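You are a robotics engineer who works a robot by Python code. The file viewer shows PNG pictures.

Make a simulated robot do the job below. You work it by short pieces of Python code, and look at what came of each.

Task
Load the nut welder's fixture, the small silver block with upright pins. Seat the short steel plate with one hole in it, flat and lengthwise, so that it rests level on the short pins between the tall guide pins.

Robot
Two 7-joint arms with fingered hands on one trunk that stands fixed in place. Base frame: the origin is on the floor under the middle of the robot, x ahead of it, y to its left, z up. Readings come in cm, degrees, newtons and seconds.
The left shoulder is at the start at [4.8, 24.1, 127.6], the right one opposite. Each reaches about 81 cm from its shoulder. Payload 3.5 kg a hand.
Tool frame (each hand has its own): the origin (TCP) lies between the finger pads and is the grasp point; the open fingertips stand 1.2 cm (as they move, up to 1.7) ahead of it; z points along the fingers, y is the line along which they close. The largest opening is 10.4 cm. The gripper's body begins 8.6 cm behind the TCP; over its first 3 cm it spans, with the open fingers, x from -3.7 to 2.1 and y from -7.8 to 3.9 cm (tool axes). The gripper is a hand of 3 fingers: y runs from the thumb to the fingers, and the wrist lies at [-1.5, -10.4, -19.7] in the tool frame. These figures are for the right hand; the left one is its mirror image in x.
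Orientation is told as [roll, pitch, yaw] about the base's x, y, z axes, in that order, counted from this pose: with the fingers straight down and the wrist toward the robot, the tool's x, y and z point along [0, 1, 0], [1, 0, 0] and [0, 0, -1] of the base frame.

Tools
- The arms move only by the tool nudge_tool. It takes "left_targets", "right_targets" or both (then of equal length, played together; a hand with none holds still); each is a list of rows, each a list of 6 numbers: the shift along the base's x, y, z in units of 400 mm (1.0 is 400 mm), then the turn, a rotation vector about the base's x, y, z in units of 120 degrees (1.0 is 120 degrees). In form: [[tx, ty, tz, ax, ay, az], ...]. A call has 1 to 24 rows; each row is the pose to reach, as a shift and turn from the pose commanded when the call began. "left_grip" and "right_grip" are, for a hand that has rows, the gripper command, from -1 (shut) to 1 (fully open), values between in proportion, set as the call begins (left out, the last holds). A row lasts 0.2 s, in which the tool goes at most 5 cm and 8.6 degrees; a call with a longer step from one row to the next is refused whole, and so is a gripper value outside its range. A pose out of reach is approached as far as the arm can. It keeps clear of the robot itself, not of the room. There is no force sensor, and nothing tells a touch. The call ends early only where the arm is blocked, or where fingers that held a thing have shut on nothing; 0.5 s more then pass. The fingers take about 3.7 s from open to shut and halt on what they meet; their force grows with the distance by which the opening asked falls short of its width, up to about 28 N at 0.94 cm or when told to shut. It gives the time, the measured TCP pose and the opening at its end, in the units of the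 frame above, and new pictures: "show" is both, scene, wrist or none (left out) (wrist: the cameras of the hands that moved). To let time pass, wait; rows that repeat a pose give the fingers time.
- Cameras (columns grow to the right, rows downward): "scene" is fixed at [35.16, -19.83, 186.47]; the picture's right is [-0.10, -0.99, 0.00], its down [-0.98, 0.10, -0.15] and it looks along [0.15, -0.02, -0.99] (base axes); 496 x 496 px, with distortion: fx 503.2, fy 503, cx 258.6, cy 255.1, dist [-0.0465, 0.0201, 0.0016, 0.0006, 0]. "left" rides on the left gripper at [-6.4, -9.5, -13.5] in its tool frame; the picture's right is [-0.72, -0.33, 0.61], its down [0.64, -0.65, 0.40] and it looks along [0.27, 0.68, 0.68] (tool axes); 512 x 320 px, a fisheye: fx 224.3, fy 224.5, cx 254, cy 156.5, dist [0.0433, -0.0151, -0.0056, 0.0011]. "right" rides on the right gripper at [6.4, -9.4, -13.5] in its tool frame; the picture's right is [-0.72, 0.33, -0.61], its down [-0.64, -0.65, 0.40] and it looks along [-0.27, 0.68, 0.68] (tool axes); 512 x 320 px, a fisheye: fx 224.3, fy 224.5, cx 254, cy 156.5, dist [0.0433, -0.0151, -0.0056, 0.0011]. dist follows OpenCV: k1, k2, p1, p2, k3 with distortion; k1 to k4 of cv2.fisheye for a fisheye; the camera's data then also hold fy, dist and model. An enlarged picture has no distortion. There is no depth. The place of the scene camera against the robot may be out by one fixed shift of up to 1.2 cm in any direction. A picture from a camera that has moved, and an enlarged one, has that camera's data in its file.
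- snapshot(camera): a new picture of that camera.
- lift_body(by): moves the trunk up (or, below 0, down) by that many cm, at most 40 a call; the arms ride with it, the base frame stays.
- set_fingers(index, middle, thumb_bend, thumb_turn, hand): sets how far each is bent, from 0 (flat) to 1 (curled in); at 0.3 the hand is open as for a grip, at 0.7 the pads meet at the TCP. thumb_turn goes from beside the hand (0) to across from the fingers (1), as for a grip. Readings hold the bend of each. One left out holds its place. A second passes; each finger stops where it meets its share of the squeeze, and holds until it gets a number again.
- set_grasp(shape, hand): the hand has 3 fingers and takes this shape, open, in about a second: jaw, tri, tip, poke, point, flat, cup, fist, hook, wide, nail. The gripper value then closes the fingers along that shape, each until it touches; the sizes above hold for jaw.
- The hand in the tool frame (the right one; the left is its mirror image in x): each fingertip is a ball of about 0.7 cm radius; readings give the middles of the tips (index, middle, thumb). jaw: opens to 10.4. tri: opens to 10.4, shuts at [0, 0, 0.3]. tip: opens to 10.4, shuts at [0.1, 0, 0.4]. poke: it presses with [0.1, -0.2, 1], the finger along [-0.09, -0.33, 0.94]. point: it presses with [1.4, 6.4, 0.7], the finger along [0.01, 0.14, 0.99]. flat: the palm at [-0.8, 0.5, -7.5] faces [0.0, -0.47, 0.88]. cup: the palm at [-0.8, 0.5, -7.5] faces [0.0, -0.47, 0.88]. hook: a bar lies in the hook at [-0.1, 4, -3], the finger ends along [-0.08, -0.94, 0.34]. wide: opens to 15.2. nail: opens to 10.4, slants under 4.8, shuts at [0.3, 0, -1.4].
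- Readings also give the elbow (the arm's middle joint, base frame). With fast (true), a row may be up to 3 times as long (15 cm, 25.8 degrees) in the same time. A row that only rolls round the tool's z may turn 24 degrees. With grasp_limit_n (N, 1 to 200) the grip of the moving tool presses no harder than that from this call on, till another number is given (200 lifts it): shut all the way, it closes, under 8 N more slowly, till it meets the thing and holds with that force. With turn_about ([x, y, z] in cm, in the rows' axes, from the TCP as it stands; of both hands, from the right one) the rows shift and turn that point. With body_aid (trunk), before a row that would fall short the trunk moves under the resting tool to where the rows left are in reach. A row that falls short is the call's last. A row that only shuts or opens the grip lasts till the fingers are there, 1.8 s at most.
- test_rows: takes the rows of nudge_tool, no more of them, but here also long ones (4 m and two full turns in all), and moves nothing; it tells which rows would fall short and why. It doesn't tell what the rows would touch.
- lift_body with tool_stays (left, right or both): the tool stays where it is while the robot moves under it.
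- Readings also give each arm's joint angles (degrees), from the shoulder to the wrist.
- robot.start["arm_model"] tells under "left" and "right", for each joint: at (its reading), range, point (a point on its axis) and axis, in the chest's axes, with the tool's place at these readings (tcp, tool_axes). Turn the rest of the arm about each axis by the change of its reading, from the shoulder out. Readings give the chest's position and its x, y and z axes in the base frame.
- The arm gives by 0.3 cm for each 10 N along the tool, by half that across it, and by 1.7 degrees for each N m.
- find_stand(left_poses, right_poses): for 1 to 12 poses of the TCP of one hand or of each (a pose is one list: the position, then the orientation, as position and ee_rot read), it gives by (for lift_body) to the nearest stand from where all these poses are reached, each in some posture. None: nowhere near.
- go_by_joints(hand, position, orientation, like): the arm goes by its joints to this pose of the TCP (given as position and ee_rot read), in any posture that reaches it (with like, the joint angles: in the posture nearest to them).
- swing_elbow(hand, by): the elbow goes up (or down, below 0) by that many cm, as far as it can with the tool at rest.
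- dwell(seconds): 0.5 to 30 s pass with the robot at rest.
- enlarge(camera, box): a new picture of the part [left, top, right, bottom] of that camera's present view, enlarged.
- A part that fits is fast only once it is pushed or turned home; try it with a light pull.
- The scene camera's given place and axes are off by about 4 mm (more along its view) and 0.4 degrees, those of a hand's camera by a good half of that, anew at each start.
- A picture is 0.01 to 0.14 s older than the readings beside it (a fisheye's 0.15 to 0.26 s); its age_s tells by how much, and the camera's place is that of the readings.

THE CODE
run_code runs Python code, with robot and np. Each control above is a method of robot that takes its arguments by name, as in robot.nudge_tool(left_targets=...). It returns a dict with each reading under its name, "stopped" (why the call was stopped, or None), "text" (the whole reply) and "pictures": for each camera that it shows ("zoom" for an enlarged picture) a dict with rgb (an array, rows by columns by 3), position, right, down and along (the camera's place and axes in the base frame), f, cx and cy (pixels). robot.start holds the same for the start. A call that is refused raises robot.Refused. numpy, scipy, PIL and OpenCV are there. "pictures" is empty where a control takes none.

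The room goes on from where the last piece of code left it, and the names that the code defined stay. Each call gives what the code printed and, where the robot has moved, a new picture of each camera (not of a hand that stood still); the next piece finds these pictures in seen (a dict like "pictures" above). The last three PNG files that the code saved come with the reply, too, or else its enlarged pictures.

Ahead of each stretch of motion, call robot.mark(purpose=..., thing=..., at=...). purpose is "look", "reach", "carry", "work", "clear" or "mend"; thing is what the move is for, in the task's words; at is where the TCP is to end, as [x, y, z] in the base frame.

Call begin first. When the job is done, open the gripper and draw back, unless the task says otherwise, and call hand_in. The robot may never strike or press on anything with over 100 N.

Request:
begin()

```text
The code runs in /workdir/runs/start0.
time: 0.0
left_position: [51.72, 0.29, 130.45]
left_ee_rot: [-0.1, 0.0, 0.0]
left_width: 10.36
left_shape: jaw
left_bend: [0.3, 0.3, 0.3, 0.97]
left_fingertips: [[-0.53, 5.79, 0.22], [1.02, 5.93, 0.39], [0.04, -5.88, 0.16]]
left_joint angles: [107.0, 5.5, -61.5, 79.1, 59.6, -108.3, 62.4]
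left_elbow: [33.97, 24.68, 135.26]
right_position: [41.33, -41.99, 130.49]
right_ee_rot: [0.1, -0.1, 0.1]
right_width: 10.38
right_shape: jaw
right_bend: [0.3, 0.3, 0.3, 0.97]
right_fingertips: [[0.66, 5.84, 0.27], [-1.11, 5.83, 0.4], [0.09, -5.88, 0.21]]
right_joint angles: [12.1, 113.3, 18.6, 105.8, 106.7, -72.8, 22.9]
right_elbow: [5.86, -51.27, 140.66]
trunk travel left (down, up): [-37.1, 38.3]
chest position: [2.85, 0.12, 127.76]
chest axes: [[0.997, -0.0002, -0.0775], [0.0002, 1.0, 0.0], [0.0775, 0.0, 0.997]]
at 0 s; pictures: scene, right, left
```

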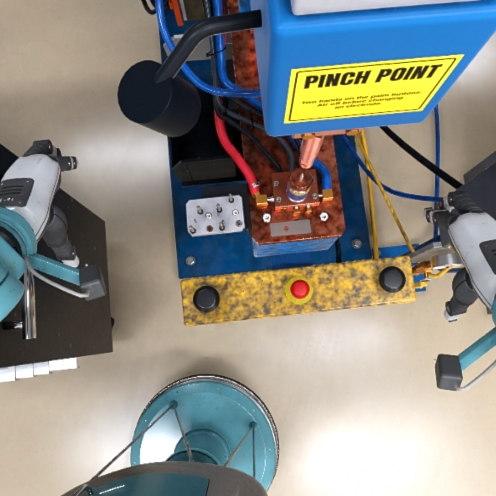

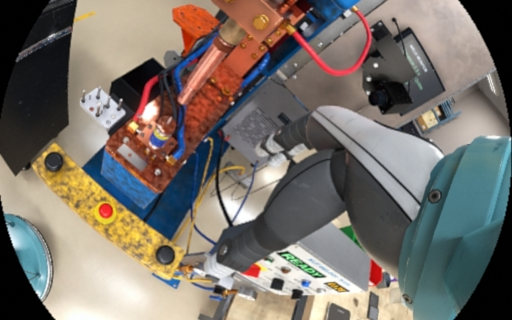

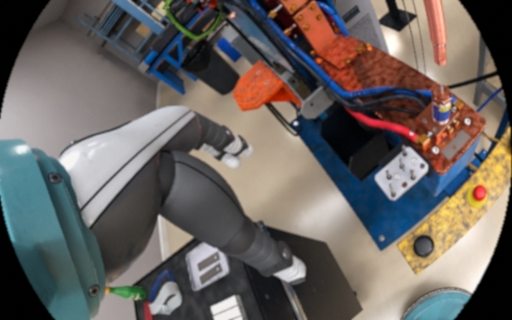

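```python
from PIL import Image
import cv2
print(robot.start.keys())
print({k:(v if k!='rgb' else v.shape) for k,v in robot.start['pictures']['scene'].items()})
a=robot.enlarge(camera='scene',box=[170,150,350,330])
Image.fromarray(a['pictures']['zoom']['rgb']).save('z1.png')
print({k:(v if k!='rgb' else v.shape) for k,v in a['pictures']['zoom'].items()})
b=robot.enlarge(camera='scene',box=[175,175,257,257])
Image.fromarray(b['pictures']['zoom']['rgb']).save('z2.png')
c=robot.enlarge(camera='scene',box=[250,185,332,267])
Image.fromarray(c['pictures']['zoom']['rgb']).save('z3.png')
```

```text
dict_keys(['stopped', 'text', 'time', 'left_position', 'left_ee_rot', 'left_width', 'left_shape', 'left_bend', 'left_fingertips', 'left_joint angles', 'left_elbow', 'right_position', 'right_ee_rot', 'right_width', 'right_shape', 'right_bend', 'right_fingertips', 'right_joint angles', 'right_elbow', 'trunk travel left (down, up)', 'chest position', 'chest axes', 'pictures', 'arm_model'])
{'position': array([ 35.16, -19.83, 186.47]), 'right': array([-0.1034, -0.9946,  0.    ]), 'down': array([-0.9838,  0.1022, -0.1472]), 'along': array([ 0.1464, -0.0152, -0.9891]), 'f': 503.2, 'cx': 258.6, 'cy': 255.1, 'fy': 503.0, 'dist': array([-0.0465,  0.0201,  0.0016,  0.0006,  0.    ]), 'model': 'radial', 'age_s': 0.12, 'rgb': (496, 496, 3)}
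{'position': array([ 35.16, -19.83, 186.47]), 'right': array([-0.1034, -0.9946,  0.    ]), 'down': array([-0.9838,  0.1022, -0.1472]), 'along': array([ 0.1464, -0.0152, -0.9891]), 'f': 1380.5, 'cx': 244.2, 'cy': 289.9, 'age_s': 0.12, 'rgb': (496, 496, 3)}
at 0 s; pictures: z1.png, z2.png, z3.png
```

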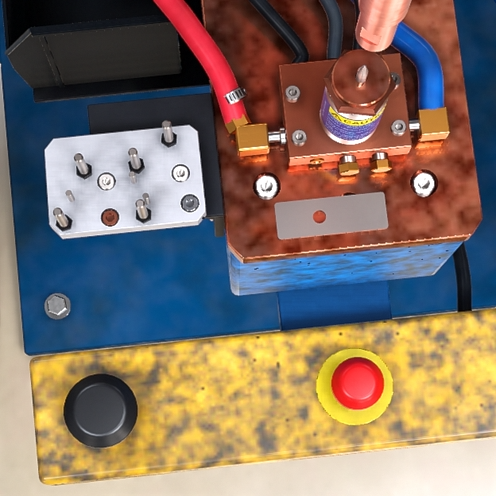

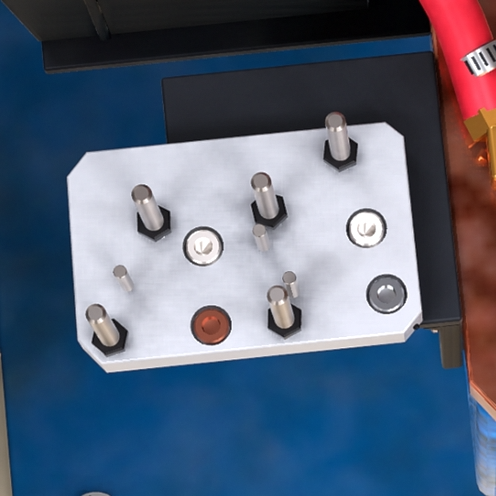

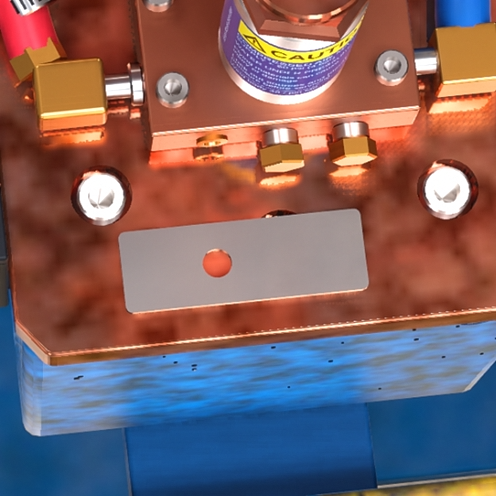

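```python
Z={}
Z['s_fix']=b['pictures']['zoom']; Z['s_pl']=c['pictures']['zoom']
def enl(cam,box,name):
    r=robot.enlarge(camera=cam,box=box); p=r['pictures']['zoom']; Z[name]=p
    Image.fromarray(p['rgb']).save(name+'.png'); print(name,{k:(v if k!='rgb' else v.shape) for k,v in p.items()}); return p
enl('left',[365,135,445,215],'l_fix')
enl('right',[65,70,145,150],'r_fix')
enl('left',[150,220,280,320],'l_tray')
```

```text
l_fix {'position': array([ 42.42,  -6.15, 144.07]), 'right': array([-0.3242, -0.7197, -0.614 ]), 'down': array([-0.6532,  0.6398, -0.405 ]), 'along': array([ 0.6842,  0.2697, -0.6776]), 'f': 851.1, 'cx': -455.5, 'cy': 161.0, 'age_s': 0.215, 'rgb': (512, 512, 3)}
r_fix {'position': array([ 31.73, -35.58, 143.93]), 'right': array([ 0.325 , -0.7188,  0.6146]), 'down': array([-0.6517, -0.6412, -0.4052]), 'along': array([ 0.6853, -0.2688, -0.6768]), 'f': 802.9, 'cx': 931.4, 'cy': 481.3, 'age_s': 0.199, 'rgb': (512, 512, 3)}
l_tray {'position': array([ 42.42,  -6.15, 144.07]), 'right': array([-0.3242, -0.7197, -0.614 ]), 'down': array([-0.6532,  0.6398, -0.405 ]), 'along': array([ 0.6842,  0.2697, -0.6776]), 'f': 687.3, 'cx': 416.0, 'cy': -170.8, 'age_s': 0.215, 'rgb': (512, 512, 3)}
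at 0 s; pictures: l_fix.png, r_fix.png, l_tray.png
```

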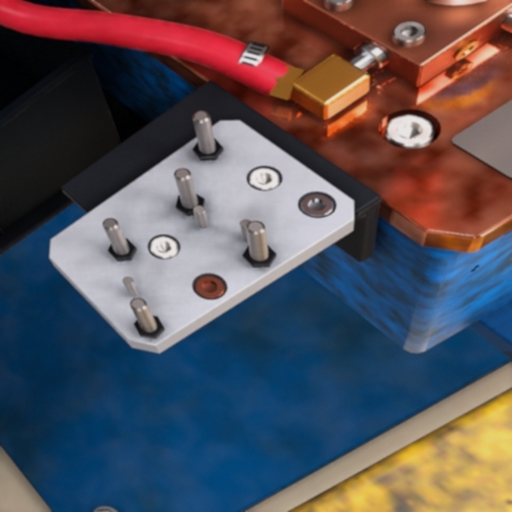

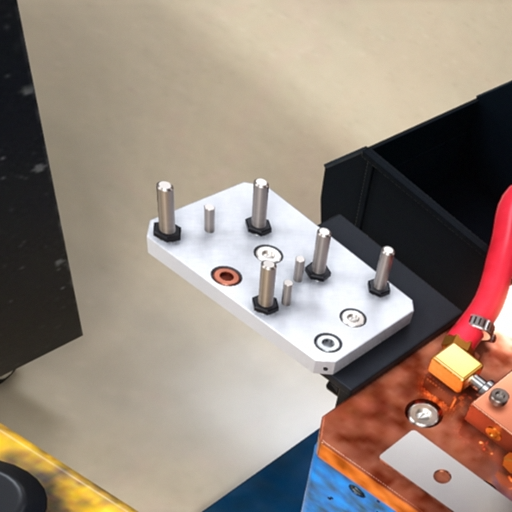

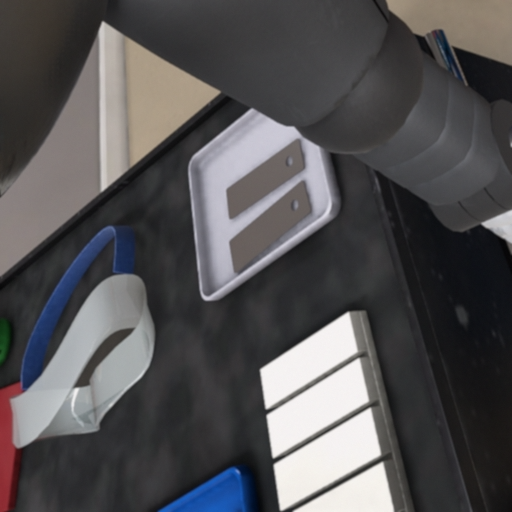

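```python
enl('left',[185,235,245,295],'l_tray2')
enl('left',[425,115,495,185],'l_pl')
enl('right',[100,125,165,190],'r_pl')
```

```text
l_tray2 {'position': array([ 42.42,  -6.15, 144.07]), 'right': array([-0.3242, -0.7197, -0.614 ]), 'down': array([-0.6532,  0.6398, -0.405 ]), 'along': array([ 0.6842,  0.2697, -0.6776]), 'f': 1428.7, 'cx': 542.5, 'cy': -518.6, 'age_s': 0.215, 'rgb': (512, 512, 3)}
l_pl {'position': array([ 42.42,  -6.15, 144.07]), 'right': array([-0.3242, -0.7197, -0.614 ]), 'down': array([-0.6532,  0.6398, -0.405 ]), 'along': array([ 0.6842,  0.2697, -0.6776]), 'f': 600.9, 'cx': -558.3, 'cy': 285.3, 'age_s': 0.215, 'rgb': (512, 512, 3)}
r_pl {'position': array([ 31.73, -35.58, 143.93]), 'right': array([ 0.325 , -0.7188,  0.6146]), 'down': array([-0.6517, -0.6412, -0.4052]), 'along': array([ 0.6853, -0.2688, -0.6768]), 'f': 1305.4, 'cx': 1054.8, 'cy': 248.8, 'age_s': 0.199, 'rgb': (512, 512, 3)}
at 0 s; pictures: l_tray2.png, l_pl.png, r_pl.png
```

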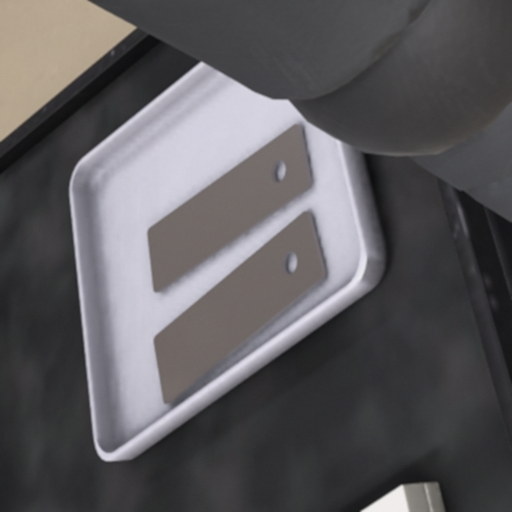

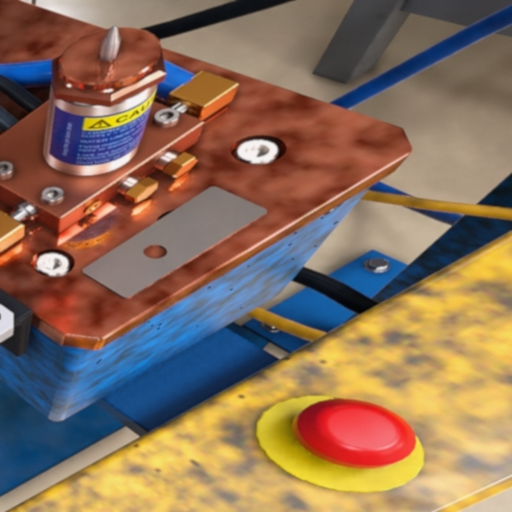

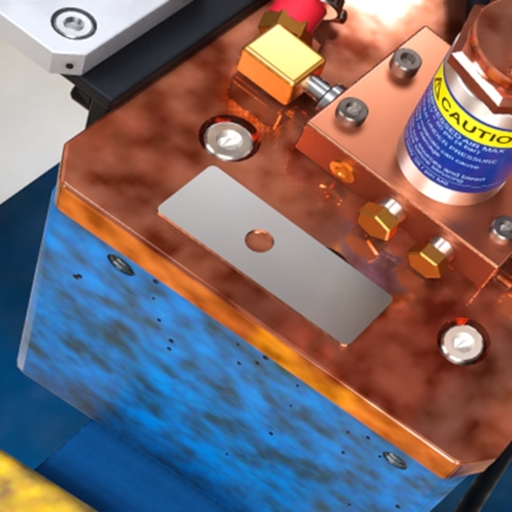

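```python
def ray(p,u,v):
    d=p['along']+p['right']*(u-p['cx'])/p['f']+p['down']*(v-p['cy'])/p.get('fy',p['f'])
    return np.array(p['position'],float), d/np.linalg.norm(d)
def tri(obs):
    A=np.zeros((3,3));b=np.zeros(3);R=[]
    for n,u,v in obs:
        o,d=ray(Z[n],u,v);M=np.eye(3)-np.outer(d,d);A+=M;b+=M@o;R.append((o,M))
    x=np.linalg.solve(A,b)
    return x,[round(float(np.linalg.norm(M@(x-o))),2) for o,M in R]
def onz(n,u,v,z):
    o,d=ray(Z[n],u,v);return o+d*(z-o[2])/d[2]
def proj(n,X):
    p=Z[n];r=np.array(X)-p['position'];zz=r@p['along'];return np.array([p['cx']+p['f']*(r@p['right'])/zz,p['cy']+p['f']*(r@p['down'])/zz])
np.set_printoptions(precision=2,suppress=True)
pts={
'hole':[('s_pl',217,263),('l_pl',155,251),('r_pl',259,240)],
'pl_farleft':[('s_pl',118,232),('l_pl',81,271),('r_pl',213,163)],
'pl_nearleft':[('s_pl',126,314),('l_pl',127,298),('r_pl',156,211)],
'pl_nearright':[('s_pl',370,289),('l_pl',269,211),('r_pl',344,346)],
'pl_farright':[('s_pl',360,208),('l_pl',217,184),('r_pl',394,297)],
'boltL':[('s_pl',101,198),('l_pl',52,264),('r_pl',229,139),('l_fix',409,130),('r_fix',423,414)],
'boltR':[('s_pl',446,191),('l_pl',258,151),('r_pl',462,343)],
'T1':[('s_fix',96,312),('l_fix',138,302),('r_fix',165,185)],
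'T2':[('s_fix',141,192),('l_fix',110,222),('r_fix',261,182)],
'T3':[('s_fix',261,180),('l_fix',182,173),('r_fix',323,231)],
'T4':[('s_fix',277,294),('l_fix',256,226),('r_fix',268,263)],
'T5':[('s_fix',335,120),('l_fix',202,116),('r_fix',388,250)],
'S1':[('s_fix',120,271),('l_fix',127,281),('r_fix',209,206)],
'S2':[('s_fix',259,230),('l_fix',198,208),('r_fix',300,258)],
'S3':[('s_fix',289,277),('l_fix',245,222),('r_fix',288,283)],
'red':[('s_fix',211,325),('l_fix',209,286),('r_fix',226,275)],
'w1':[('s_fix',203,246),('l_fix',163,246),('r_fix',268,255)],
'w2':[('s_fix',366,228),('l_fix',264,178),('r_fix',353,317)],
'g':[('s_fix',386,293),('l_fix',317,204),('r_fix',327,342)],
}
P={}
for k,o in pts.items():
    P[k],e=tri(o);print(k,P[k],e,tri(o[1:])[0],tri(o[1:])[1])
for z in (75,85,95,105):
    q=[onz('l_tray2',u,v,z) for u,v in [(147,230),(301,122),(314,186),(155,294),(153,338),(310,208),(327,274),(166,406)]]
    print(z,q[0],np.linalg.norm(q[0]-q[1]),np.linalg.norm(q[1]-q[2]),np.linalg.norm(q[4]-q[5]),np.linalg.norm(q[5]-q[6]))
```

```text
hole [ 53.52 -27.26  96.77] [0.91, 0.41, 0.6] [ 54.09 -27.66  96.18] [0.02, 0.02]
pl_farleft [ 54.79 -24.38  96.66] [0.9, 0.36, 0.61] [ 55.36 -24.74  96.1 ] [0.06, 0.06]
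pl_nearleft [ 52.32 -24.42  96.53] [0.96, 0.42, 0.61] [ 52.87 -24.8   96.  ] [0.02, 0.02]
pl_nearright [ 52.22 -31.7   96.85] [0.87, 0.41, 0.57] [ 52.78 -32.15  96.23] [0.01, 0.01]
pl_farright [ 54.61 -31.71  97.16] [0.87, 0.38, 0.61] [ 55.21 -32.2   96.48] [0.02, 0.02]
boltL [ 56.26 -24.14  96.12] [1.17, 0.24, 0.4, 0.27, 0.38] [ 56.67 -24.36  95.72] [0.05, 0.04, 0.01, 0.01]
boltR [ 54.99 -34.45  96.66] [0.9, 0.42, 0.64] [ 55.65 -35.02  95.87] [0.01, 0.01]
T1 [ 54.57 -10.55 101.95] [0.9, 0.41, 0.53] [ 55.11 -10.73 101.6 ] [0.02, 0.02]
T2 [ 57.88 -12.16 102.07] [0.9, 0.43, 0.54] [ 58.49 -12.34 101.61] [0.0, 0.0]
T3 [ 57.82 -15.59 102.16] [0.86, 0.42, 0.53] [ 58.44 -15.8  101.68] [0.01, 0.01]
T4 [ 54.49 -15.74 102.14] [0.88, 0.4, 0.54] [ 55.03 -15.97 101.74] [0.02, 0.02]
T5 [ 59.33 -17.9  102.22] [0.87, 0.4, 0.58] [ 59.99 -18.16 101.68] [0.01, 0.01]
S1 [ 56.15 -11.11 100.02] [0.9, 0.38, 0.56] [ 56.73 -11.28  99.6 ] [0.05, 0.05]
S2 [ 56.91 -15.31 100.2 ] [0.93, 0.45, 0.56] [ 57.54 -15.53  99.69] [0.0, 0.0]
S3 [ 55.43 -16.05 100.09] [0.91, 0.44, 0.54] [ 56.   -16.3   99.64] [0.0, 0.0]
red [ 54.66 -13.5   98.21] [0.91, 0.4, 0.56] [ 55.21 -13.7   97.8 ] [0.04, 0.04]
w1 [ 57.1  -13.49  98.12] [0.93, 0.45, 0.55] [ 57.71 -13.7   97.63] [0.01, 0.01]
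w2 [ 57.06 -18.4   98.39] [0.92, 0.41, 0.59] [ 57.69 -18.67  97.84] [0.03, 0.03]
g [ 55.   -18.79  98.37] [0.89, 0.41, 0.55] [ 55.55 -19.07  97.91] [0.01, 0.01]
75 [83.84 71.01 75.  ] 15.161588207425515 4.098399051366518 15.164201205846965 4.05578386225249
85 [77.84 59.84 85.  ] 12.966483500979102 3.5050301428148445 12.968718187771545 3.4685848087918814
95 [71.85 48.67 95.  ] 10.771378794532655 2.9116612342631427 10.773235169696118 2.881385755331259
105 [ 65.85  37.5  105.  ] 8.57627408808622 2.3182923257114694 8.577752151620698 2.2941867018706366
at 0 s; pictures: none, as the robot has not moved
```

```python
enl('right',[100,0,320,200],'r_head')
enl('left',[340,0,512,200],'l_head')
enl('scene',[100,0,400,300],'s_head')
print(robot.start['arm_model']['right'])
```

```text
r_head {'position': array([ 31.73, -35.58, 143.93]), 'right': array([ 0.33, -0.72,  0.61]), 'down': array([-0.65, -0.64, -0.41]), 'along': array([ 0.69, -0.27, -0.68]), 'f': 378.9, 'cx': 376.4, 'cy': 403.5, 'age_s': 0.199, 'rgb': (512, 512, 3)}
l_head {'position': array([ 42.42,  -6.15, 144.07]), 'right': array([-0.32, -0.72, -0.61]), 'down': array([-0.65,  0.64, -0.41]), 'along': array([ 0.68,  0.27, -0.68]), 'f': 119.4, 'cx': 255.8, 'cy': 255.8, 'age_s': 0.215, 'rgb': (512, 512, 3)}
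s_head {'position': array([ 35.16, -19.83, 186.47]), 'right': array([-0.1 , -0.99,  0.  ]), 'down': array([-0.98,  0.1 , -0.15]), 'along': array([ 0.15, -0.02, -0.99]), 'f': 818.8, 'cx': 262.4, 'cy': 422.5, 'age_s': 0.12, 'rgb': (496, 496, 3)}
{'at': [12.14, 113.27, 18.57, 105.85, 106.68, -72.85, 22.91], 'range': [[-66.0, 170.0], [-23.0, 147.0], [-147.0, 147.0], [2.0, 144.0], [-164.0, 164.0], [-115.0, 115.0], [-172.0, 172.0]], 'point': [[2.0, -17.35, 0.0], [2.0, -24.05, 0.0], [1.25, -32.36, 3.49], [1.98, -51.4, 13.04], [10.04, -50.52, 17.71], [26.23, -43.48, 24.56], [29.87, -43.48, 20.43]], 'axis': [[0.0, -1.0, 0.0], [-0.9776, 0.0, -0.2104], [-0.0831, -0.9186, 0.3862], [-0.4946, 0.3745, 0.7843], [0.855, 0.3719, 0.3615], [0.2917, -0.9211, 0.2577], [0.6619, -0.0001, -0.7496]], 'slides': [False, False, False, False, False, False, False], 'tcp': [38.17, -41.97, 5.7], 'tool_axes': [[0.0001, 1.0, 0.0], [0.997, -0.0001, 0.0775], [0.0775, 0.0, -0.997]]}
at 0 s; pictures: r_head.png, l_head.png, s_head.png
```

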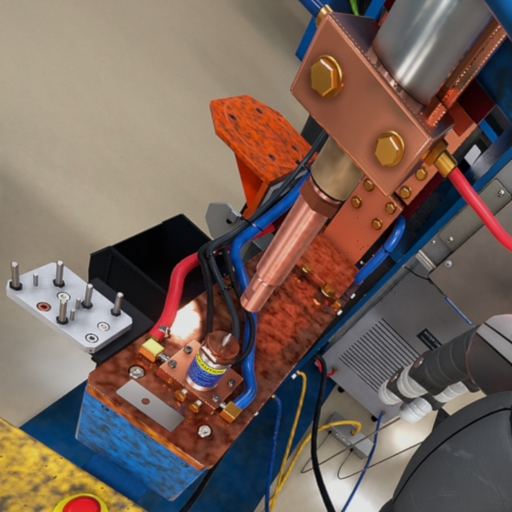

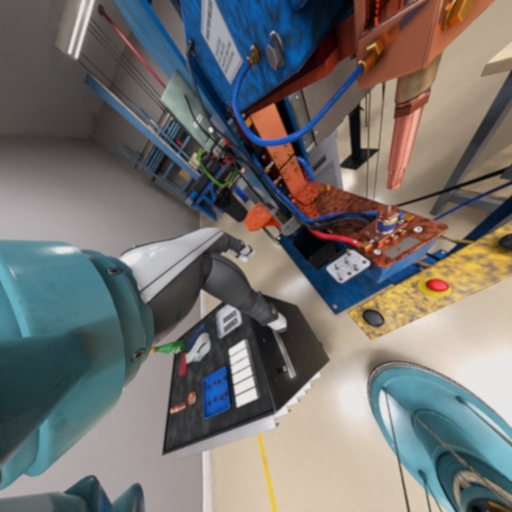

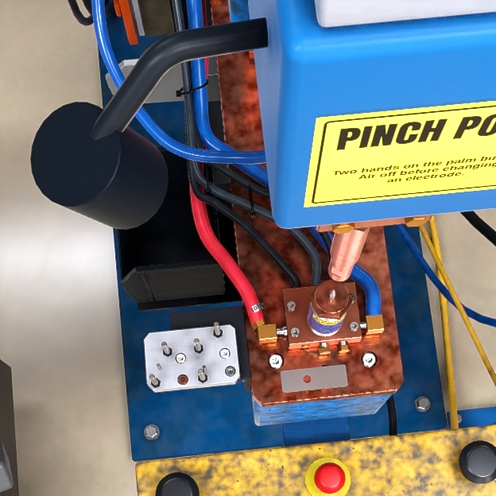

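```python
from scipy.optimize import least_squares
from scipy.spatial.transform import Rotation as Rot
H={k:tri(o[1:])[0] for k,o in pts.items()}
def res(t):
    r=[]
    for k,o in pts.items():
        n,u,v=o[0]; r+=list((proj(n,H[k]-t)-[u,v]))
    return np.array(r+list(t*3))
s=least_squares(res,np.zeros(3));print(s.x,np.round(s.fun,1))
sh=s.x
for n in ['s_fix','s_pl','s_head']:
    Z[n+'c']=dict(Z[n]);Z[n+'c']['position']=Z[n]['position']+sh
ob={
'plug1':[('s_plc',281,155),('l_pl',141,189),('r_pl',378,221)],
'plug2':[('s_plc',353,150),('l_pl',180,164),('r_pl',427,261)],
'blk_topL':[('s_plc',151,133),('l_pl',56,220),('r_pl',297,133)],
'blk_botL':[('s_plc',151,153),('l_pl',57,234),('r_pl',297,152)],
'eltip':[('s_headc',333,291),('l_pl',114,28),('r_head',231,334)],
'upper_tip':[('s_headc',337,276),('l_head',394,186),('r_head',251,305)],
'bolt1':[('s_headc',350,226),('r_head',323,76)],
'bolt2':[('s_headc',412,220),('r_head',388,149)],
'estop':[('s_headc',331,474),('l_pl',355,428)],
'fixcornerR':[('s_fixc',407,330),('r_fix',335,363)],
'elbowL':[('s_plc',68,90),('l_fix',331,80),('r_pl',283,55)],
}
for k,o in ob.items(): print(k,*tri(o))
for z in (125,130,135,140,145): print(z,onz('s_headc',275,227,z),onz('s_headc',75,155,z),onz('s_headc',125,228,z))
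```

```text
[ 0.93 -0.85  1.25] [ 0.4  0.1  0.2  1.   2.8 -1.2 -2.4  0.8  0.5  2.7  0.4 -2.2  1.5  0.8
 -0.2 -0.6  0.4  0.3 -1.4  1.5 -1.1  0.7  0.1  1.9 -1.2 -1.  -0.4 -1.8
  0.3 -0.6 -0.4 -1.2  0.7 -1.4  0.2 -0.9  0.   0.8  2.8 -2.6  3.8]
plug1 [ 57.07 -29.96  96.86] [0.05, 0.03, 0.03]
plug2 [ 57.03 -32.16  96.79] [0.03, 0.03, 0.04]
blk_topL [ 58.07 -26.01  97.03] [0.1, 0.17, 0.26]
blk_botL [ 57.97 -26.08  95.52] [0.07, 0.02, 0.06]
eltip [ 60.35 -30.3  108.58] [0.04, 0.03, 0.05]
upper_tip [ 60.08 -30.27 114.44] [0.21, 0.1, 0.16]
bolt1 [ 56.1  -28.21 135.75] [0.47, 0.47]
bolt2 [ 56.32 -32.69 135.61] [0.15, 0.15]
estop [ 43.89 -30.33  82.76] [0.17, 0.17]
fixcornerR [ 54.72 -19.83  97.62] [0.37, 0.37]
elbowL [ 59.61 -23.68  97.63] [0.06, 0.03, 0.03]
125 [ 61.05 -24.29 125.  ] [ 68.85  -8.75 125.  ] [ 62.21 -12.3  125.  ]
130 [ 59.06 -24.   130.  ] [ 66.23  -9.7  130.  ] [ 60.13 -12.97 130.  ]
135 [ 57.07 -23.72 135.  ] [ 63.62 -10.65 135.  ] [ 58.05 -13.64 135.  ]
140 [ 55.08 -23.43 140.  ] [ 61.01 -11.6  140.  ] [ 55.97 -14.31 140.  ]
145 [ 53.09 -23.14 145.  ] [ 58.4  -12.55 145.  ] [ 53.88 -14.98 145.  ]
at 0 s; pictures: none, as the robot has not moved
```

```python
cur=np.array(robot.start['right_position'])
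def lin(a,b,n): return [a+(np.array(b)-a)*(i+1)/n for i in range(n)]
W=lin(cur,[50.5,-29.5,107],8)+lin(np.array([50.5,-29.5,107]),[54,-28.7,96],4)+lin(np.array([54,-28.7,96]),[54,-28.7,104],3)+lin(np.array([54,-28.7,104]),[56.7,-14.3,104],4)+lin(np.array([56.7,-14.3,104]),[56.7,-14.3,99],2)
rows=[list((w-cur)/40)+[0,0,0] for w in W]
print(robot.test_rows(right_targets=rows)['text'])
print(robot.find_stand(right_poses=[[54,-28.7,96,0,0,0],[56.7,-14.3,99,0,0,0]])['text'])
print(robot.find_stand(left_poses=[[54,-28.7,96,0,0,0],[56.7,-14.3,99,0,0,0]])['text'])
```

```text
right hand would fall short: row 19, 20, 21 (row 19: joint 1, 2 at its end (1 is at the shoulder); short by 2.3 cm and 0.0 degrees; another posture of the arm reaches the last pose; with body_aid the robot looks for a place from which the rows are in reach)
right fingertips at the last pose, as now bent (base frame): [[62.5, -13.7, 98.7], [62.6, -15.4, 98.6], [50.8, -14.3, 98.8]]
by: 0.0
by: None
at 0 s; pictures: scene
```

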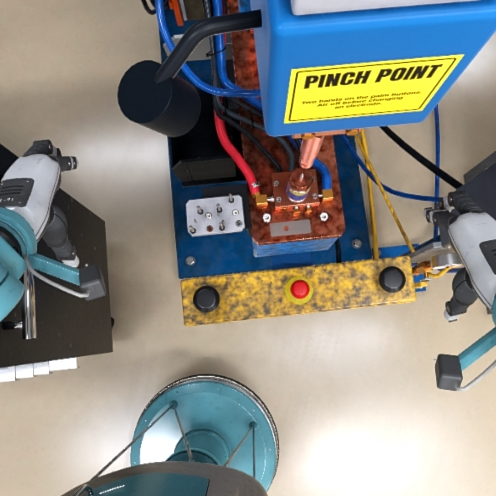

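```python
AM=robot.start['arm_model']['right']
R0=np.array([[0,1,0],[1,0,0],[0,0,-1]],float).T
def fk(q,chest=None,axes=None):
    chest=np.array(robot.start['chest position']) if chest is None else np.array(chest)
    C=np.array(robot.start['chest axes'] if axes is None else axes).T
    R=np.eye(3);t=np.zeros(3);J=[]
    for i in range(7):
        p=np.array(AM['point'][i]);a=np.array(AM['axis'][i]);a=a/np.linalg.norm(a)
        J.append(C@(R@p+t)+chest)
        Ri=Rot.from_rotvec(a*np.radians(q[i]-AM['at'][i])).as_matrix()
        t=t+R@(p-Ri@p);R=R@Ri
    return C@(R@np.array(AM['tcp'])+t)+chest, C@R@np.array(AM['tool_axes']).T, J
lo,hi=np.array(AM['range']).T
def ik(p,Rt,q0,chest=None):
    def f(q):
        x,R,_=fk(q,chest);return np.r_[x-p,Rot.from_matrix(R@Rt.T).as_rotvec()*50,(q-q0)*1e-3]
    s=least_squares(f,np.clip(q0,lo+.1,hi-.1),bounds=(lo,hi));return s.x,np.linalg.norm(s.fun[:6])
print(fk(AM['at']))
rng=np.random.default_rng(0)
for dz in (0,-15):
  ch=np.array(robot.start['chest position'])+[0,0,dz]
  for p in ([54,-28.7,95],[56.7,-14.3,99]):
    S=[]
    for k in range(14):
        q,e=ik(np.array(p),R0,np.array(AM['at'])+rng.normal(0,45,7),ch)
        if e<0.05:S.append(q)
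    print(dz,p)
    for q in sorted(S,key=lambda q:q[1]):print('  ',np.round(q),fk(q,ch)[2][3])
```

```text
(array([ 41.34, -41.86, 130.48]), array([[ 0.,  1.,  0.],
       [ 1., -0., -0.],
       [-0., -0., -1.]]), [array([  4.84, -17.23, 127.61]), array([  4.84, -23.93, 127.61]), array([  4.36, -32.24, 131.14]), array([  5.82, -51.28, 140.61]), array([ 14.22, -50.4 , 144.64]), array([ 30.9 , -43.37, 150.21]), array([ 34.21, -43.37, 145.81])])
0 [54, -28.7, 95]
   [ 27.  19.  -5. 101.  17. -85.   8.] [ 18.65 -33.42 102.36]
   [ 31.  34. -20. 101.  27. -79.  24.] [ 18.79 -39.77 105.86]
   [ 34.  38. -26. 101.  30. -76.  28.] [ 19.03 -41.56 107.46]
   [ 39.  45. -37. 101.  34. -72.  35.] [ 19.55 -43.86 110.15]
   [ 42.  47. -42. 101.  36. -70.  39.] [ 19.89 -44.84 111.66]
   [ 49.  52. -53. 101.  39. -66.  45.] [ 20.54 -46.13 114.24]
   [ 54.  53. -60. 101.  40. -64.  48.] [ 20.93 -46.65 115.65]
   [-66. 136.  35. 101.  45. -33.  90.] [ 27.21 -43.62 133.06]
   [-66. 136.  35. 101.  45. -33.  90.] [ 27.21 -43.62 133.06]
   [-66. 136.  35. 101.  45. -33.  90.] [ 27.21 -43.62 133.06]
   [-65. 137.  34. 101.  44. -32.  91.] [ 27.34 -43.39 133.35]
   [-61. 143.  25. 101.  40. -27. 102.] [ 28.43 -41.2  135.55]
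   [-60. 144.  24. 101.  39. -26. 104.] [ 28.63 -40.74 135.93]
0 [56.7, -14.3, 99]
   [ 38.   1. -17.  96.   0. -92.  17.] [ 23.84 -23.81 104.  ]
   [ 42.  11. -27.  96.  10. -91.  27.] [ 24.99 -28.18 105.38]
   [ 42.  11. -27.  96.  10. -91.  28.] [ 25.07 -28.45 105.5 ]
   [ 44.  15. -32.  96.  14. -90.  33.] [ 25.63 -30.22 106.48]
   [ 45.  16. -34.  96.  15. -90.  34.] [ 25.78 -30.68 106.77]
   [ 60.  29. -58.  96.  31. -82.  53.] [ 28.3  -36.55 113.18]
   [ 60.  30. -59.  96.  32. -81.  53.] [ 28.39 -36.7  113.46]
-15 [54, -28.7, 95]
   [  46.   13.    2.  107.   13. -111.    2.] [ 26.53 -30.56  92.52]
   [  46.   17.   -2.  107.   19. -110.    8.] [ 26.13 -32.88  92.99]
   [  47.   23.   -7.  107.   25. -107.   14.] [ 25.65 -35.53  93.88]
   [  49.   32.  -16.  107.   34. -103.   22.] [ 24.92 -39.31  95.93]
   [ 73.  56. -58. 107.  56. -80.  45.] [ 22.97 -47.59 107.14]
   [-66. 122.  69. 107.  68. -59.  56.] [ 22.29 -48.17 117.71]
   [-66. 122.  69. 107.  68. -59.  56.] [ 22.29 -48.17 117.71]
   [-58. 124.  58. 107.  71. -54.  58.] [ 22.26 -47.59 120.01]
   [-57. 124.  57. 107.  71. -54.  59.] [ 22.26 -47.52 120.24]
   [-54. 125.  53. 107.  72. -52.  60.] [ 22.26 -47.19 121.19]
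   [-54. 126.  52. 107.  72. -51.  60.] [ 22.26 -47.15 121.28]
   [-36. 142.  23. 107.  81. -30.  68.] [ 22.7  -41.73 129.41]
   [-34. 147.  17. 107.  83. -24.  69.] [ 22.94 -39.68 131.12]
   [-34. 147.  17. 107.  83. -24.  69.] [ 22.93 -39.68 131.12]
-15 [56.7, -14.3, 99]
   [  66.   18.  -36.   97.   29. -107.   38.] [ 31.67 -31.52 100.74]
   [  67.   18.  -37.   97.   30. -106.   39.] [ 31.69 -31.85 101.01]
   [  73.   25.  -48.   97.   40. -100.   47.] [ 31.81 -34.95 104.29]
   [  74.   26.  -49.   97.   41. -100.   48.] [ 31.81 -35.22 104.65]
   [ 93.  34. -76.  97.  58. -85.  61.] [ 31.32 -38.65 112.51]
   [-62. 147.  69.  97.  74. -64.  70.] [ 29.76 -38.12 122.4 ]
   [-62. 147.  69.  97.  74. -64.  70.] [ 29.75 -38.12 122.4 ]
   [-62. 147.  69.  97.  74. -64.  70.] [ 29.76 -38.12 122.4 ]
   [-62. 147.  69.  97.  74. -64.  70.] [ 29.75 -38.12 122.41]
   [-62. 147.  69.  97.  74. -64.  70.] [ 29.76 -38.12 122.4 ]
   [-62. 147.  69.  97.  74. -64.  70.] [ 29.76 -38.12 122.4 ]
   [-62. 147.  69.  97.  74. -64.  70.] [ 29.75 -38.12 122.4 ]
   [-62. 147.  69.  97.  74. -64.  70.] [ 29.75 -38.12 122.4 ]
   [-62. 147.  69.  97.  74. -64.  70.] [ 29.75 -38.12 122.4 ]
at 0 s; pictures: none, as the robot has not moved
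```

```python
qh,e=ik(np.array([50.5,-29,106.]),R0,np.array([35,40,-28,110,30,-76,28.]));print(qh,e)
q0=np.array(AM['at'])
for s in np.linspace(0,1,11):
    x,R,J=fk(q0+(qh-q0)*s);print(round(s,1),x,'index',x+R@[0.6,6.5,0.3],'elbow',J[3],Rot.from_matrix(R@R0.T).as_euler('xyz',degrees=True))
enl('scene',[376,120,496,340],'s_right')
enl('right',[170,190,400,320],'r_box')
```

```text
[ 41.32  44.37 -22.39 115.46  40.33 -93.74  33.19] 6.0781033534081626e-05
0.0 [ 41.34 -41.86 130.48] index [ 47.84 -41.26 130.18] elbow [  5.82 -51.28 140.61] [-0.   -0.   -0.02]
0.1 [ 41.32 -44.38 127.22] index [ 47.84 -44.1  126.83] elbow [  5.87 -52.67 137.15] [ 0.73  0.82 -2.81]
0.2 [ 41.51 -45.96 123.7 ] index [ 48.03 -45.9  123.21] elbow [  6.3  -53.6  133.59] [ 1.36  1.84 -4.87]
0.3 [ 41.95 -46.59 120.13] index [ 48.46 -46.68 119.52] elbow [  7.1  -54.05 130.02] [ 1.84  2.91 -6.18]
0.4 [ 42.67 -46.29 116.68] index [ 49.16 -46.45 115.96] elbow [  8.26 -54.02 126.53] [ 2.13  3.85 -6.8 ]
0.5 [ 43.65 -45.12 113.51] index [ 50.13 -45.27 112.72] elbow [  9.75 -53.5  123.19] [ 2.23  4.53 -6.77]
0.6 [ 44.86 -43.15 110.76] index [ 51.34 -43.23 109.94] elbow [ 11.53 -52.51 120.09] [ 2.12  4.8  -6.18]
0.7 [ 46.23 -40.45 108.56] index [ 52.72 -40.42 107.76] elbow [ 13.55 -51.06 117.31] [ 1.83  4.56 -5.11]
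0.8 [ 47.7  -37.13 106.99] index [ 54.19 -36.94 106.28] elbow [ 15.74 -49.18 114.89] [ 1.36  3.72 -3.67]
0.9 [ 49.16 -33.28 106.13] index [ 55.66 -32.9  105.58] elbow [ 18.04 -46.89 112.89] [ 0.74  2.21 -1.93]
1.0 [ 50.5 -29.  106. ] index [ 57.  -28.4 105.7] elbow [ 20.36 -44.24 111.34] [ 0. -0.  0.]
s_right {'position': array([ 35.16, -19.83, 186.47]), 'right': array([-0.1 , -0.99,  0.  ]), 'down': array([-0.98,  0.1 , -0.15]), 'along': array([ 0.15, -0.02, -0.99]), 'f': 1121.1, 'cx': -97.5, 'cy': 305.4, 'age_s': 0.12, 'rgb': (496, 496, 3)}
r_box {'position': array([ 31.73, -35.58, 143.93]), 'right': array([ 0.33, -0.72,  0.61]), 'down': array([-0.65, -0.64, -0.41]), 'along': array([ 0.69, -0.27, -0.68]), 'f': 362.0, 'cx': 171.2, 'cy': 38.0, 'age_s': 0.199, 'rgb': (512, 512, 3)}
at 0 s; pictures: s_right.png, r_box.png
```

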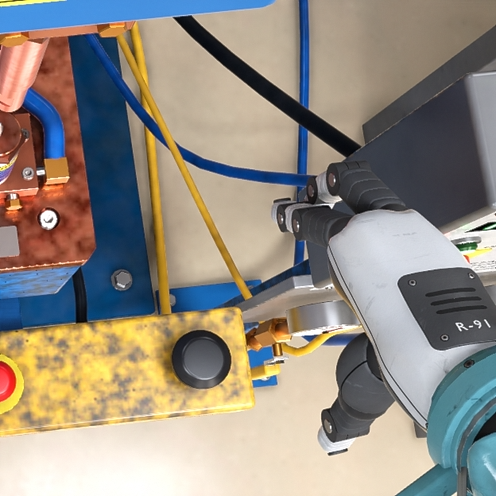

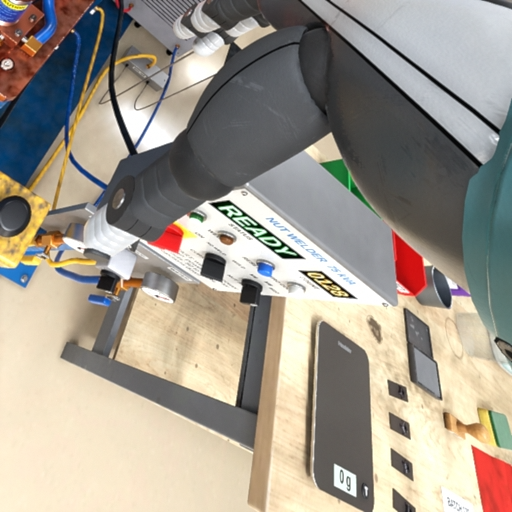

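```python
n='s_right';Z[n+'c']=dict(Z[n]);Z[n+'c']['position']=Z[n]['position']+sh
print(tri([('s_rightc',498,217),('r_box',244,187)]))
print('green',tri([('s_rightc',468,245),('r_box',197,218)]))
for z in (95,100,105,110,115,120):print(z,onz('r_box',244,187,z),onz('r_box',398,305,z),onz('s_rightc',465,75,z))
```

```text
(array([ 48.05, -58.95, 119.42]), [0.29, 0.29])
green (array([ 48.02, -62.79, 108.5 ]), [0.08, 0.08])
95 [ 64.52 -81.61  95.  ] [  65.55 -134.34   95.  ] [ 64.78 -72.44  95.  ]
100 [ 61.16 -76.9  100.  ] [  62.1  -124.25  100.  ] [ 63.23 -69.65 100.  ]
105 [ 57.81 -72.2  105.  ] [  58.64 -114.16  105.  ] [ 61.68 -66.86 105.  ]
110 [ 54.46 -67.5  110.  ] [  55.18 -104.06  110.  ] [ 60.14 -64.07 110.  ]
115 [ 51.11 -62.79 115.  ] [ 51.73 -93.97 115.  ] [ 58.59 -61.27 115.  ]
120 [ 47.76 -58.09 120.  ] [ 48.27 -83.88 120.  ] [ 57.04 -58.48 120.  ]
at 0 s; pictures: none, as the robot has not moved
```

```python
hov=[49.3,-28.8,106.5]
qh,e=ik(np.array(hov),R0,np.array([35,38,-24,110,30,-80,28.]));print(qh)
robot.mark(purpose='reach',thing='short steel plate with one hole',at=hov)
r=robot.set_grasp(shape='nail',hand='right');print(r['text'])
r=robot.go_by_joints(hand='right',position=hov,orientation=[0,0,0],like=[float(x) for x in qh]);print(r['text'])
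```

```text
[ 39.23  42.91 -18.95 118.53  39.48 -97.08  32.56]
time: 0.9
left_position: [51.72, 0.31, 130.45]
left_ee_rot: [-0.1, 0.0, 0.1]
left_width: 10.36
left_shape: jaw
left_bend: [0.3, 0.3, 0.3, 0.97]
left_fingertips: [[-0.53, 5.79, 0.22], [1.02, 5.93, 0.39], [0.04, -5.88, 0.16]]
left_joint angles: [107.0, 5.5, -61.5, 79.1, 59.6, -108.3, 62.4]
left_elbow: [33.97, 24.68, 135.26]
right_position: [41.34, -41.98, 130.49]
right_ee_rot: [0.1, -0.1, 0.1]
right_width: 10.29
right_shape: nail
right_bend: [0.31, 0.9, 0.3, 0.97]
right_fingertips: [[0.03, 5.67, 0.26], [-0.98, -0.43, -4.27], [0.09, -5.88, 0.21]]
right_joint angles: [12.1, 113.3, 18.6, 105.9, 106.7, -72.8, 22.9]
right_elbow: [5.86, -51.27, 140.66]
trunk travel left (down, up): [-37.1, 38.3]
chest position: [2.85, 0.12, 127.76]
chest axes: [[0.997, 0.0, -0.0775], [0.0, 1.0, 0.0], [0.0775, 0.0, 0.997]]
time: 3.8
left_position: [51.71, 0.3, 130.45]
left_ee_rot: [-0.1, 0.0, 0.0]
left_width: 10.36
left_shape: jaw
left_bend: [0.3, 0.3, 0.3, 0.97]
left_fingertips: [[-0.53, 5.79, 0.22], [1.02, 5.93, 0.39], [0.04, -5.88, 0.16]]
left_joint angles: [106.9, 5.5, -61.5, 79.1, 59.6, -108.3, 62.4]
left_elbow: [33.97, 24.68, 135.26]
right_position: [49.26, -28.78, 106.42]
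right_ee_rot: [0.1, -0.1, 0.1]
right_width: 10.38
right_shape: nail
right_bend: [0.3, 0.93, 0.3, 0.97]
right_fingertips: [[0.17, 5.8, 0.22], [-0.91, -0.4, -4.72], [0.0, -5.94, 0.14]]
right_joint angles: [39.5, 42.7, -19.2, 118.5, 39.4, -97.2, 32.7]
right_elbow: [19.94, -43.82, 110.73]
trunk travel left (down, up): [-37.1, 38.3]
chest position: [2.84, 0.13, 127.78]
chest axes: [[0.997, 0.0, -0.0773], [0.0, 1.0, 0.0], [0.0773, 0.0, 0.997]]
at 4 s; pictures: scene, right
```

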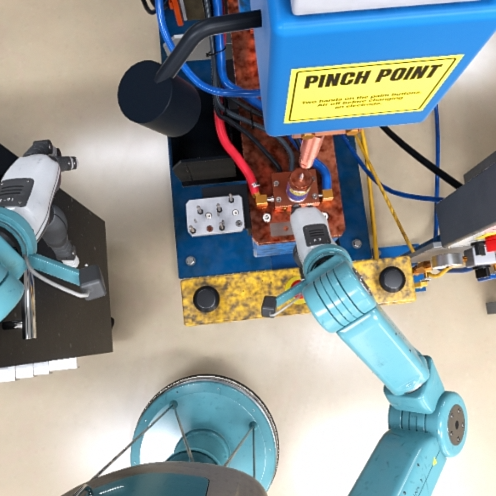

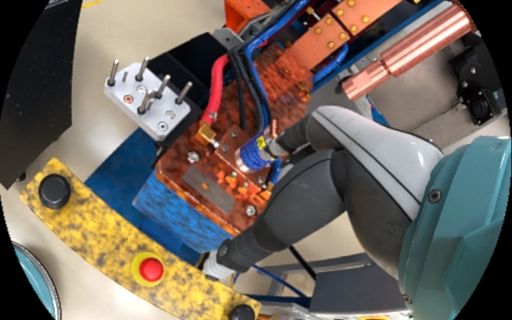

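```python
enl('right',[175,140,265,230],'r1_pl')
enl('right',[100,50,200,150],'r1_fix')
enl('left',[425,85,512,185],'l1_hand')
```

```text
r1_pl {'position': array([ 39.84, -22.49, 120.04]), 'right': array([ 0.33, -0.72,  0.61]), 'down': array([-0.65, -0.64, -0.4 ]), 'along': array([ 0.68, -0.27, -0.68]), 'f': 1193.8, 'cx': 451.2, 'cy': 91.5, 'age_s': 0.189, 'rgb': (512, 512, 3)}
r1_fix {'position': array([ 39.84, -22.49, 120.04]), 'right': array([ 0.33, -0.72,  0.61]), 'down': array([-0.65, -0.64, -0.4 ]), 'along': array([ 0.68, -0.27, -0.68]), 'f': 809.3, 'cx': 710.0, 'cy': 513.0, 'age_s': 0.189, 'rgb': (512, 512, 3)}
l1_hand {'position': array([ 42.42,  -6.14, 144.08]), 'right': array([-0.32, -0.72, -0.61]), 'down': array([-0.65,  0.64, -0.41]), 'along': array([ 0.68,  0.27, -0.68]), 'f': 119.4, 'cx': 255.8, 'cy': 255.8, 'age_s': 0.205, 'rgb': (512, 512, 3)}
at 4 s; pictures: r1_pl.png, r1_fix.png, l1_hand.png
```

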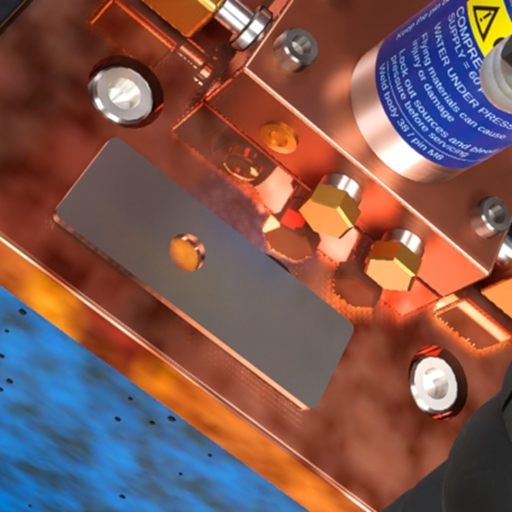

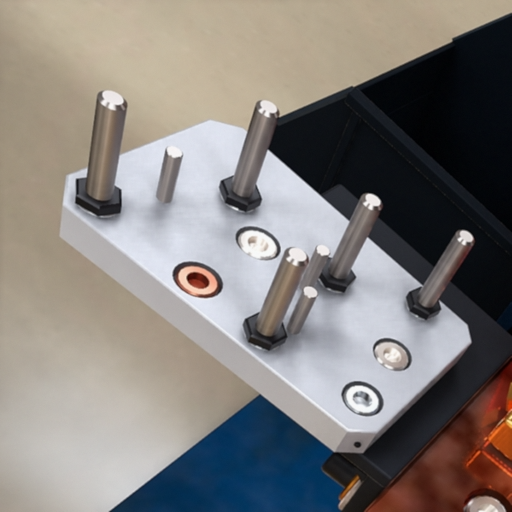

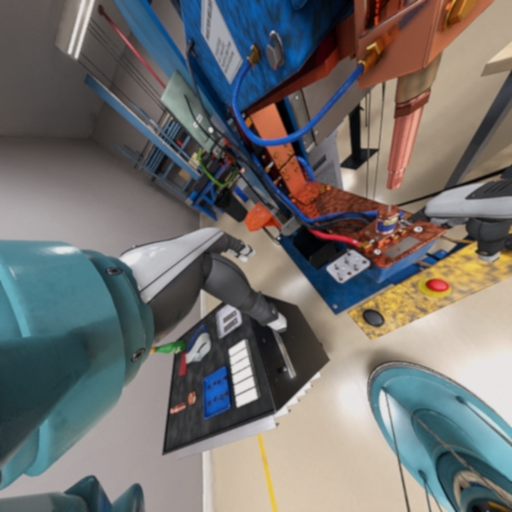

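```python
add={'hole':('r1_pl',187.5,252),'pl_farleft':('r1_pl',111,135),'pl_nearleft':('r1_pl',51,215),'pl_nearright':('r1_pl',313,411),'pl_farright':('r1_pl',356,326),
'boltL':('r1_pl',121,95),'boltR':('r1_pl',434,384),
'T1':('r1_fix',111.5,98),'T2':('r1_fix',267,107),'T3':('r1_fix',372,201),'T4':('r1_fix',296.5,256),'T5':('r1_fix',464.5,237),
'S1':('r1_fix',173.5,152),'S2':('r1_fix',322,250.5),'S3':('r1_fix',310,292),'red':('r1_fix',197.5,279.5),'w1':('r1_fix',257.5,242.5),'w2':('r1_fix',392,354),'g':('r1_fix',362,398)}
for k,o in add.items(): pts[k].append(o)
def camof(n): return {'s':0,'l':1,'r':2}[n[0]]
def corr(p,e):
    A=np.array([p['right'],p['down'],p['along']]).T
    B=A@Rot.from_rotvec(np.radians(e[3:])).as_matrix()
    q=dict(p);q['position']=p['position']+A@e[:3];q['right'],q['down'],q['along']=B.T;return q
def pr(p,X):
    r=np.array(X)-p['position'];zz=r@p['along'];return np.stack([p['cx']+p['f']*(r@p['right'])/zz,p['cy']+p['f']*(r@p['down'])/zz],-1)
def BA(skip=()):
    keys=[k for k in pts if k not in skip]
    def f(x):
        E=x[:18].reshape(3,6);X=x[18:].reshape(-1,3);r=[];C={}
        for k,Xk in zip(keys,X):
            for n,u,v in pts[k]:
                if n not in C:C[n]=corr(Z[n],E[camof(n)])
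                r+=list((pr(C[n],Xk)-[u,v])/(2.0 if k.startswith('pl_') or k.startswith('bolt') else 1.0))
        r+=list(E[0]/[.8,.8,.9,.3,.3,.3])+list(E[1]/([.15]*3+[.15]*3))+list(E[2]/([.15]*3+[.15]*3))
        return np.array(r)
    x0=np.r_[np.zeros(18),np.concatenate([tri(pts[k][1:])[0] for k in keys])]
    s=least_squares(f,x0,loss='soft_l1');cov=np.linalg.inv(s.jac.T@s.jac);sd=np.sqrt(np.diag(cov))
    E=s.x[:18].reshape(3,6);X=dict(zip(keys,s.x[18:].reshape(-1,3)))
    print('rms',np.sqrt(np.mean(s.fun**2)));print(E)
    for i,k in enumerate(keys):print(k,X[k],sd[18+3*i:21+3*i])
    return E,X
E,X=BA()
enl('left',[440,75,500,135],'l1_h2')
enl('scene',[260,180,350,270],'s1_h')
enl('right',[240,90,340,190],'r1_idx')
```

```text
rms 0.4420477252752077
[[ 0.24 -0.34 -0.49  0.53  0.33  0.18]
 [ 0.2  -0.08  0.03  0.03  0.03 -0.07]
 [-0.08 -0.1  -0.12  0.02  0.09  0.06]]
hole [ 53.95 -27.63  96.72] [0.17 0.16 0.2 ]
pl_farleft [ 55.25 -24.73  96.55] [0.18 0.16 0.24]
pl_nearleft [ 52.73 -24.75  96.55] [0.17 0.16 0.23]
pl_nearright [ 52.66 -32.09  96.74] [0.17 0.17 0.21]
pl_farright [ 55.12 -32.12  96.85] [0.18 0.17 0.23]
boltL [ 56.48 -24.36  96.25] [0.18 0.16 0.22]
boltR [ 55.51 -34.9   96.38] [0.18 0.17 0.21]
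T1 [ 54.9  -10.88 102.18] [0.17 0.16 0.21]
T2 [ 58.27 -12.47 102.15] [0.18 0.16 0.21]
T3 [ 58.26 -15.91 102.17] [0.18 0.16 0.21]
T4 [ 54.87 -16.06 102.2 ] [0.17 0.16 0.21]
T5 [ 59.79 -18.21 102.17] [0.18 0.16 0.2 ]
S1 [ 56.52 -11.47 100.2 ] [0.18 0.16 0.22]
S2 [ 57.31 -15.63 100.22] [0.18 0.16 0.21]
S3 [ 55.8  -16.38 100.24] [0.17 0.16 0.21]
red [ 55.02 -13.85  98.4 ] [0.18 0.16 0.22]
w1 [ 57.46 -13.82  98.37] [0.18 0.16 0.23]
w2 [ 57.48 -18.73  98.43] [0.18 0.16 0.21]
g [ 55.4  -19.13  98.46] [0.17 0.16 0.21]
l1_h2 {'position': array([ 42.42,  -6.14, 144.08]), 'right': array([-0.32, -0.72, -0.61]), 'down': array([-0.65,  0.64, -0.41]), 'along': array([ 0.68,  0.27, -0.68]), 'f': 253.2, 'cx': -31.2, 'cy': 542.8, 'age_s': 0.205, 'rgb': (512, 512, 3)}
s1_h {'position': array([ 35.16, -19.83, 186.47]), 'right': array([-0.1 , -0.99,  0.  ]), 'down': array([-0.98,  0.1 , -0.15]), 'along': array([ 0.15, -0.02, -0.99]), 'f': 2763.5, 'cx': -7.6, 'cy': 413.9, 'age_s': 0.077, 'rgb': (496, 496, 3)}
r1_idx {'position': array([ 39.84, -22.49, 120.04]), 'right': array([ 0.33, -0.72,  0.61]), 'down': array([-0.65, -0.64, -0.4 ]), 'along': array([ 0.68, -0.27, -0.68]), 'f': 1074.9, 'cx': 69.0, 'cy': 342.6, 'age_s': 0.189, 'rgb': (512, 512, 3)}
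at 4 s; pictures: l1_h2.png, s1_h.png, r1_idx.png
```

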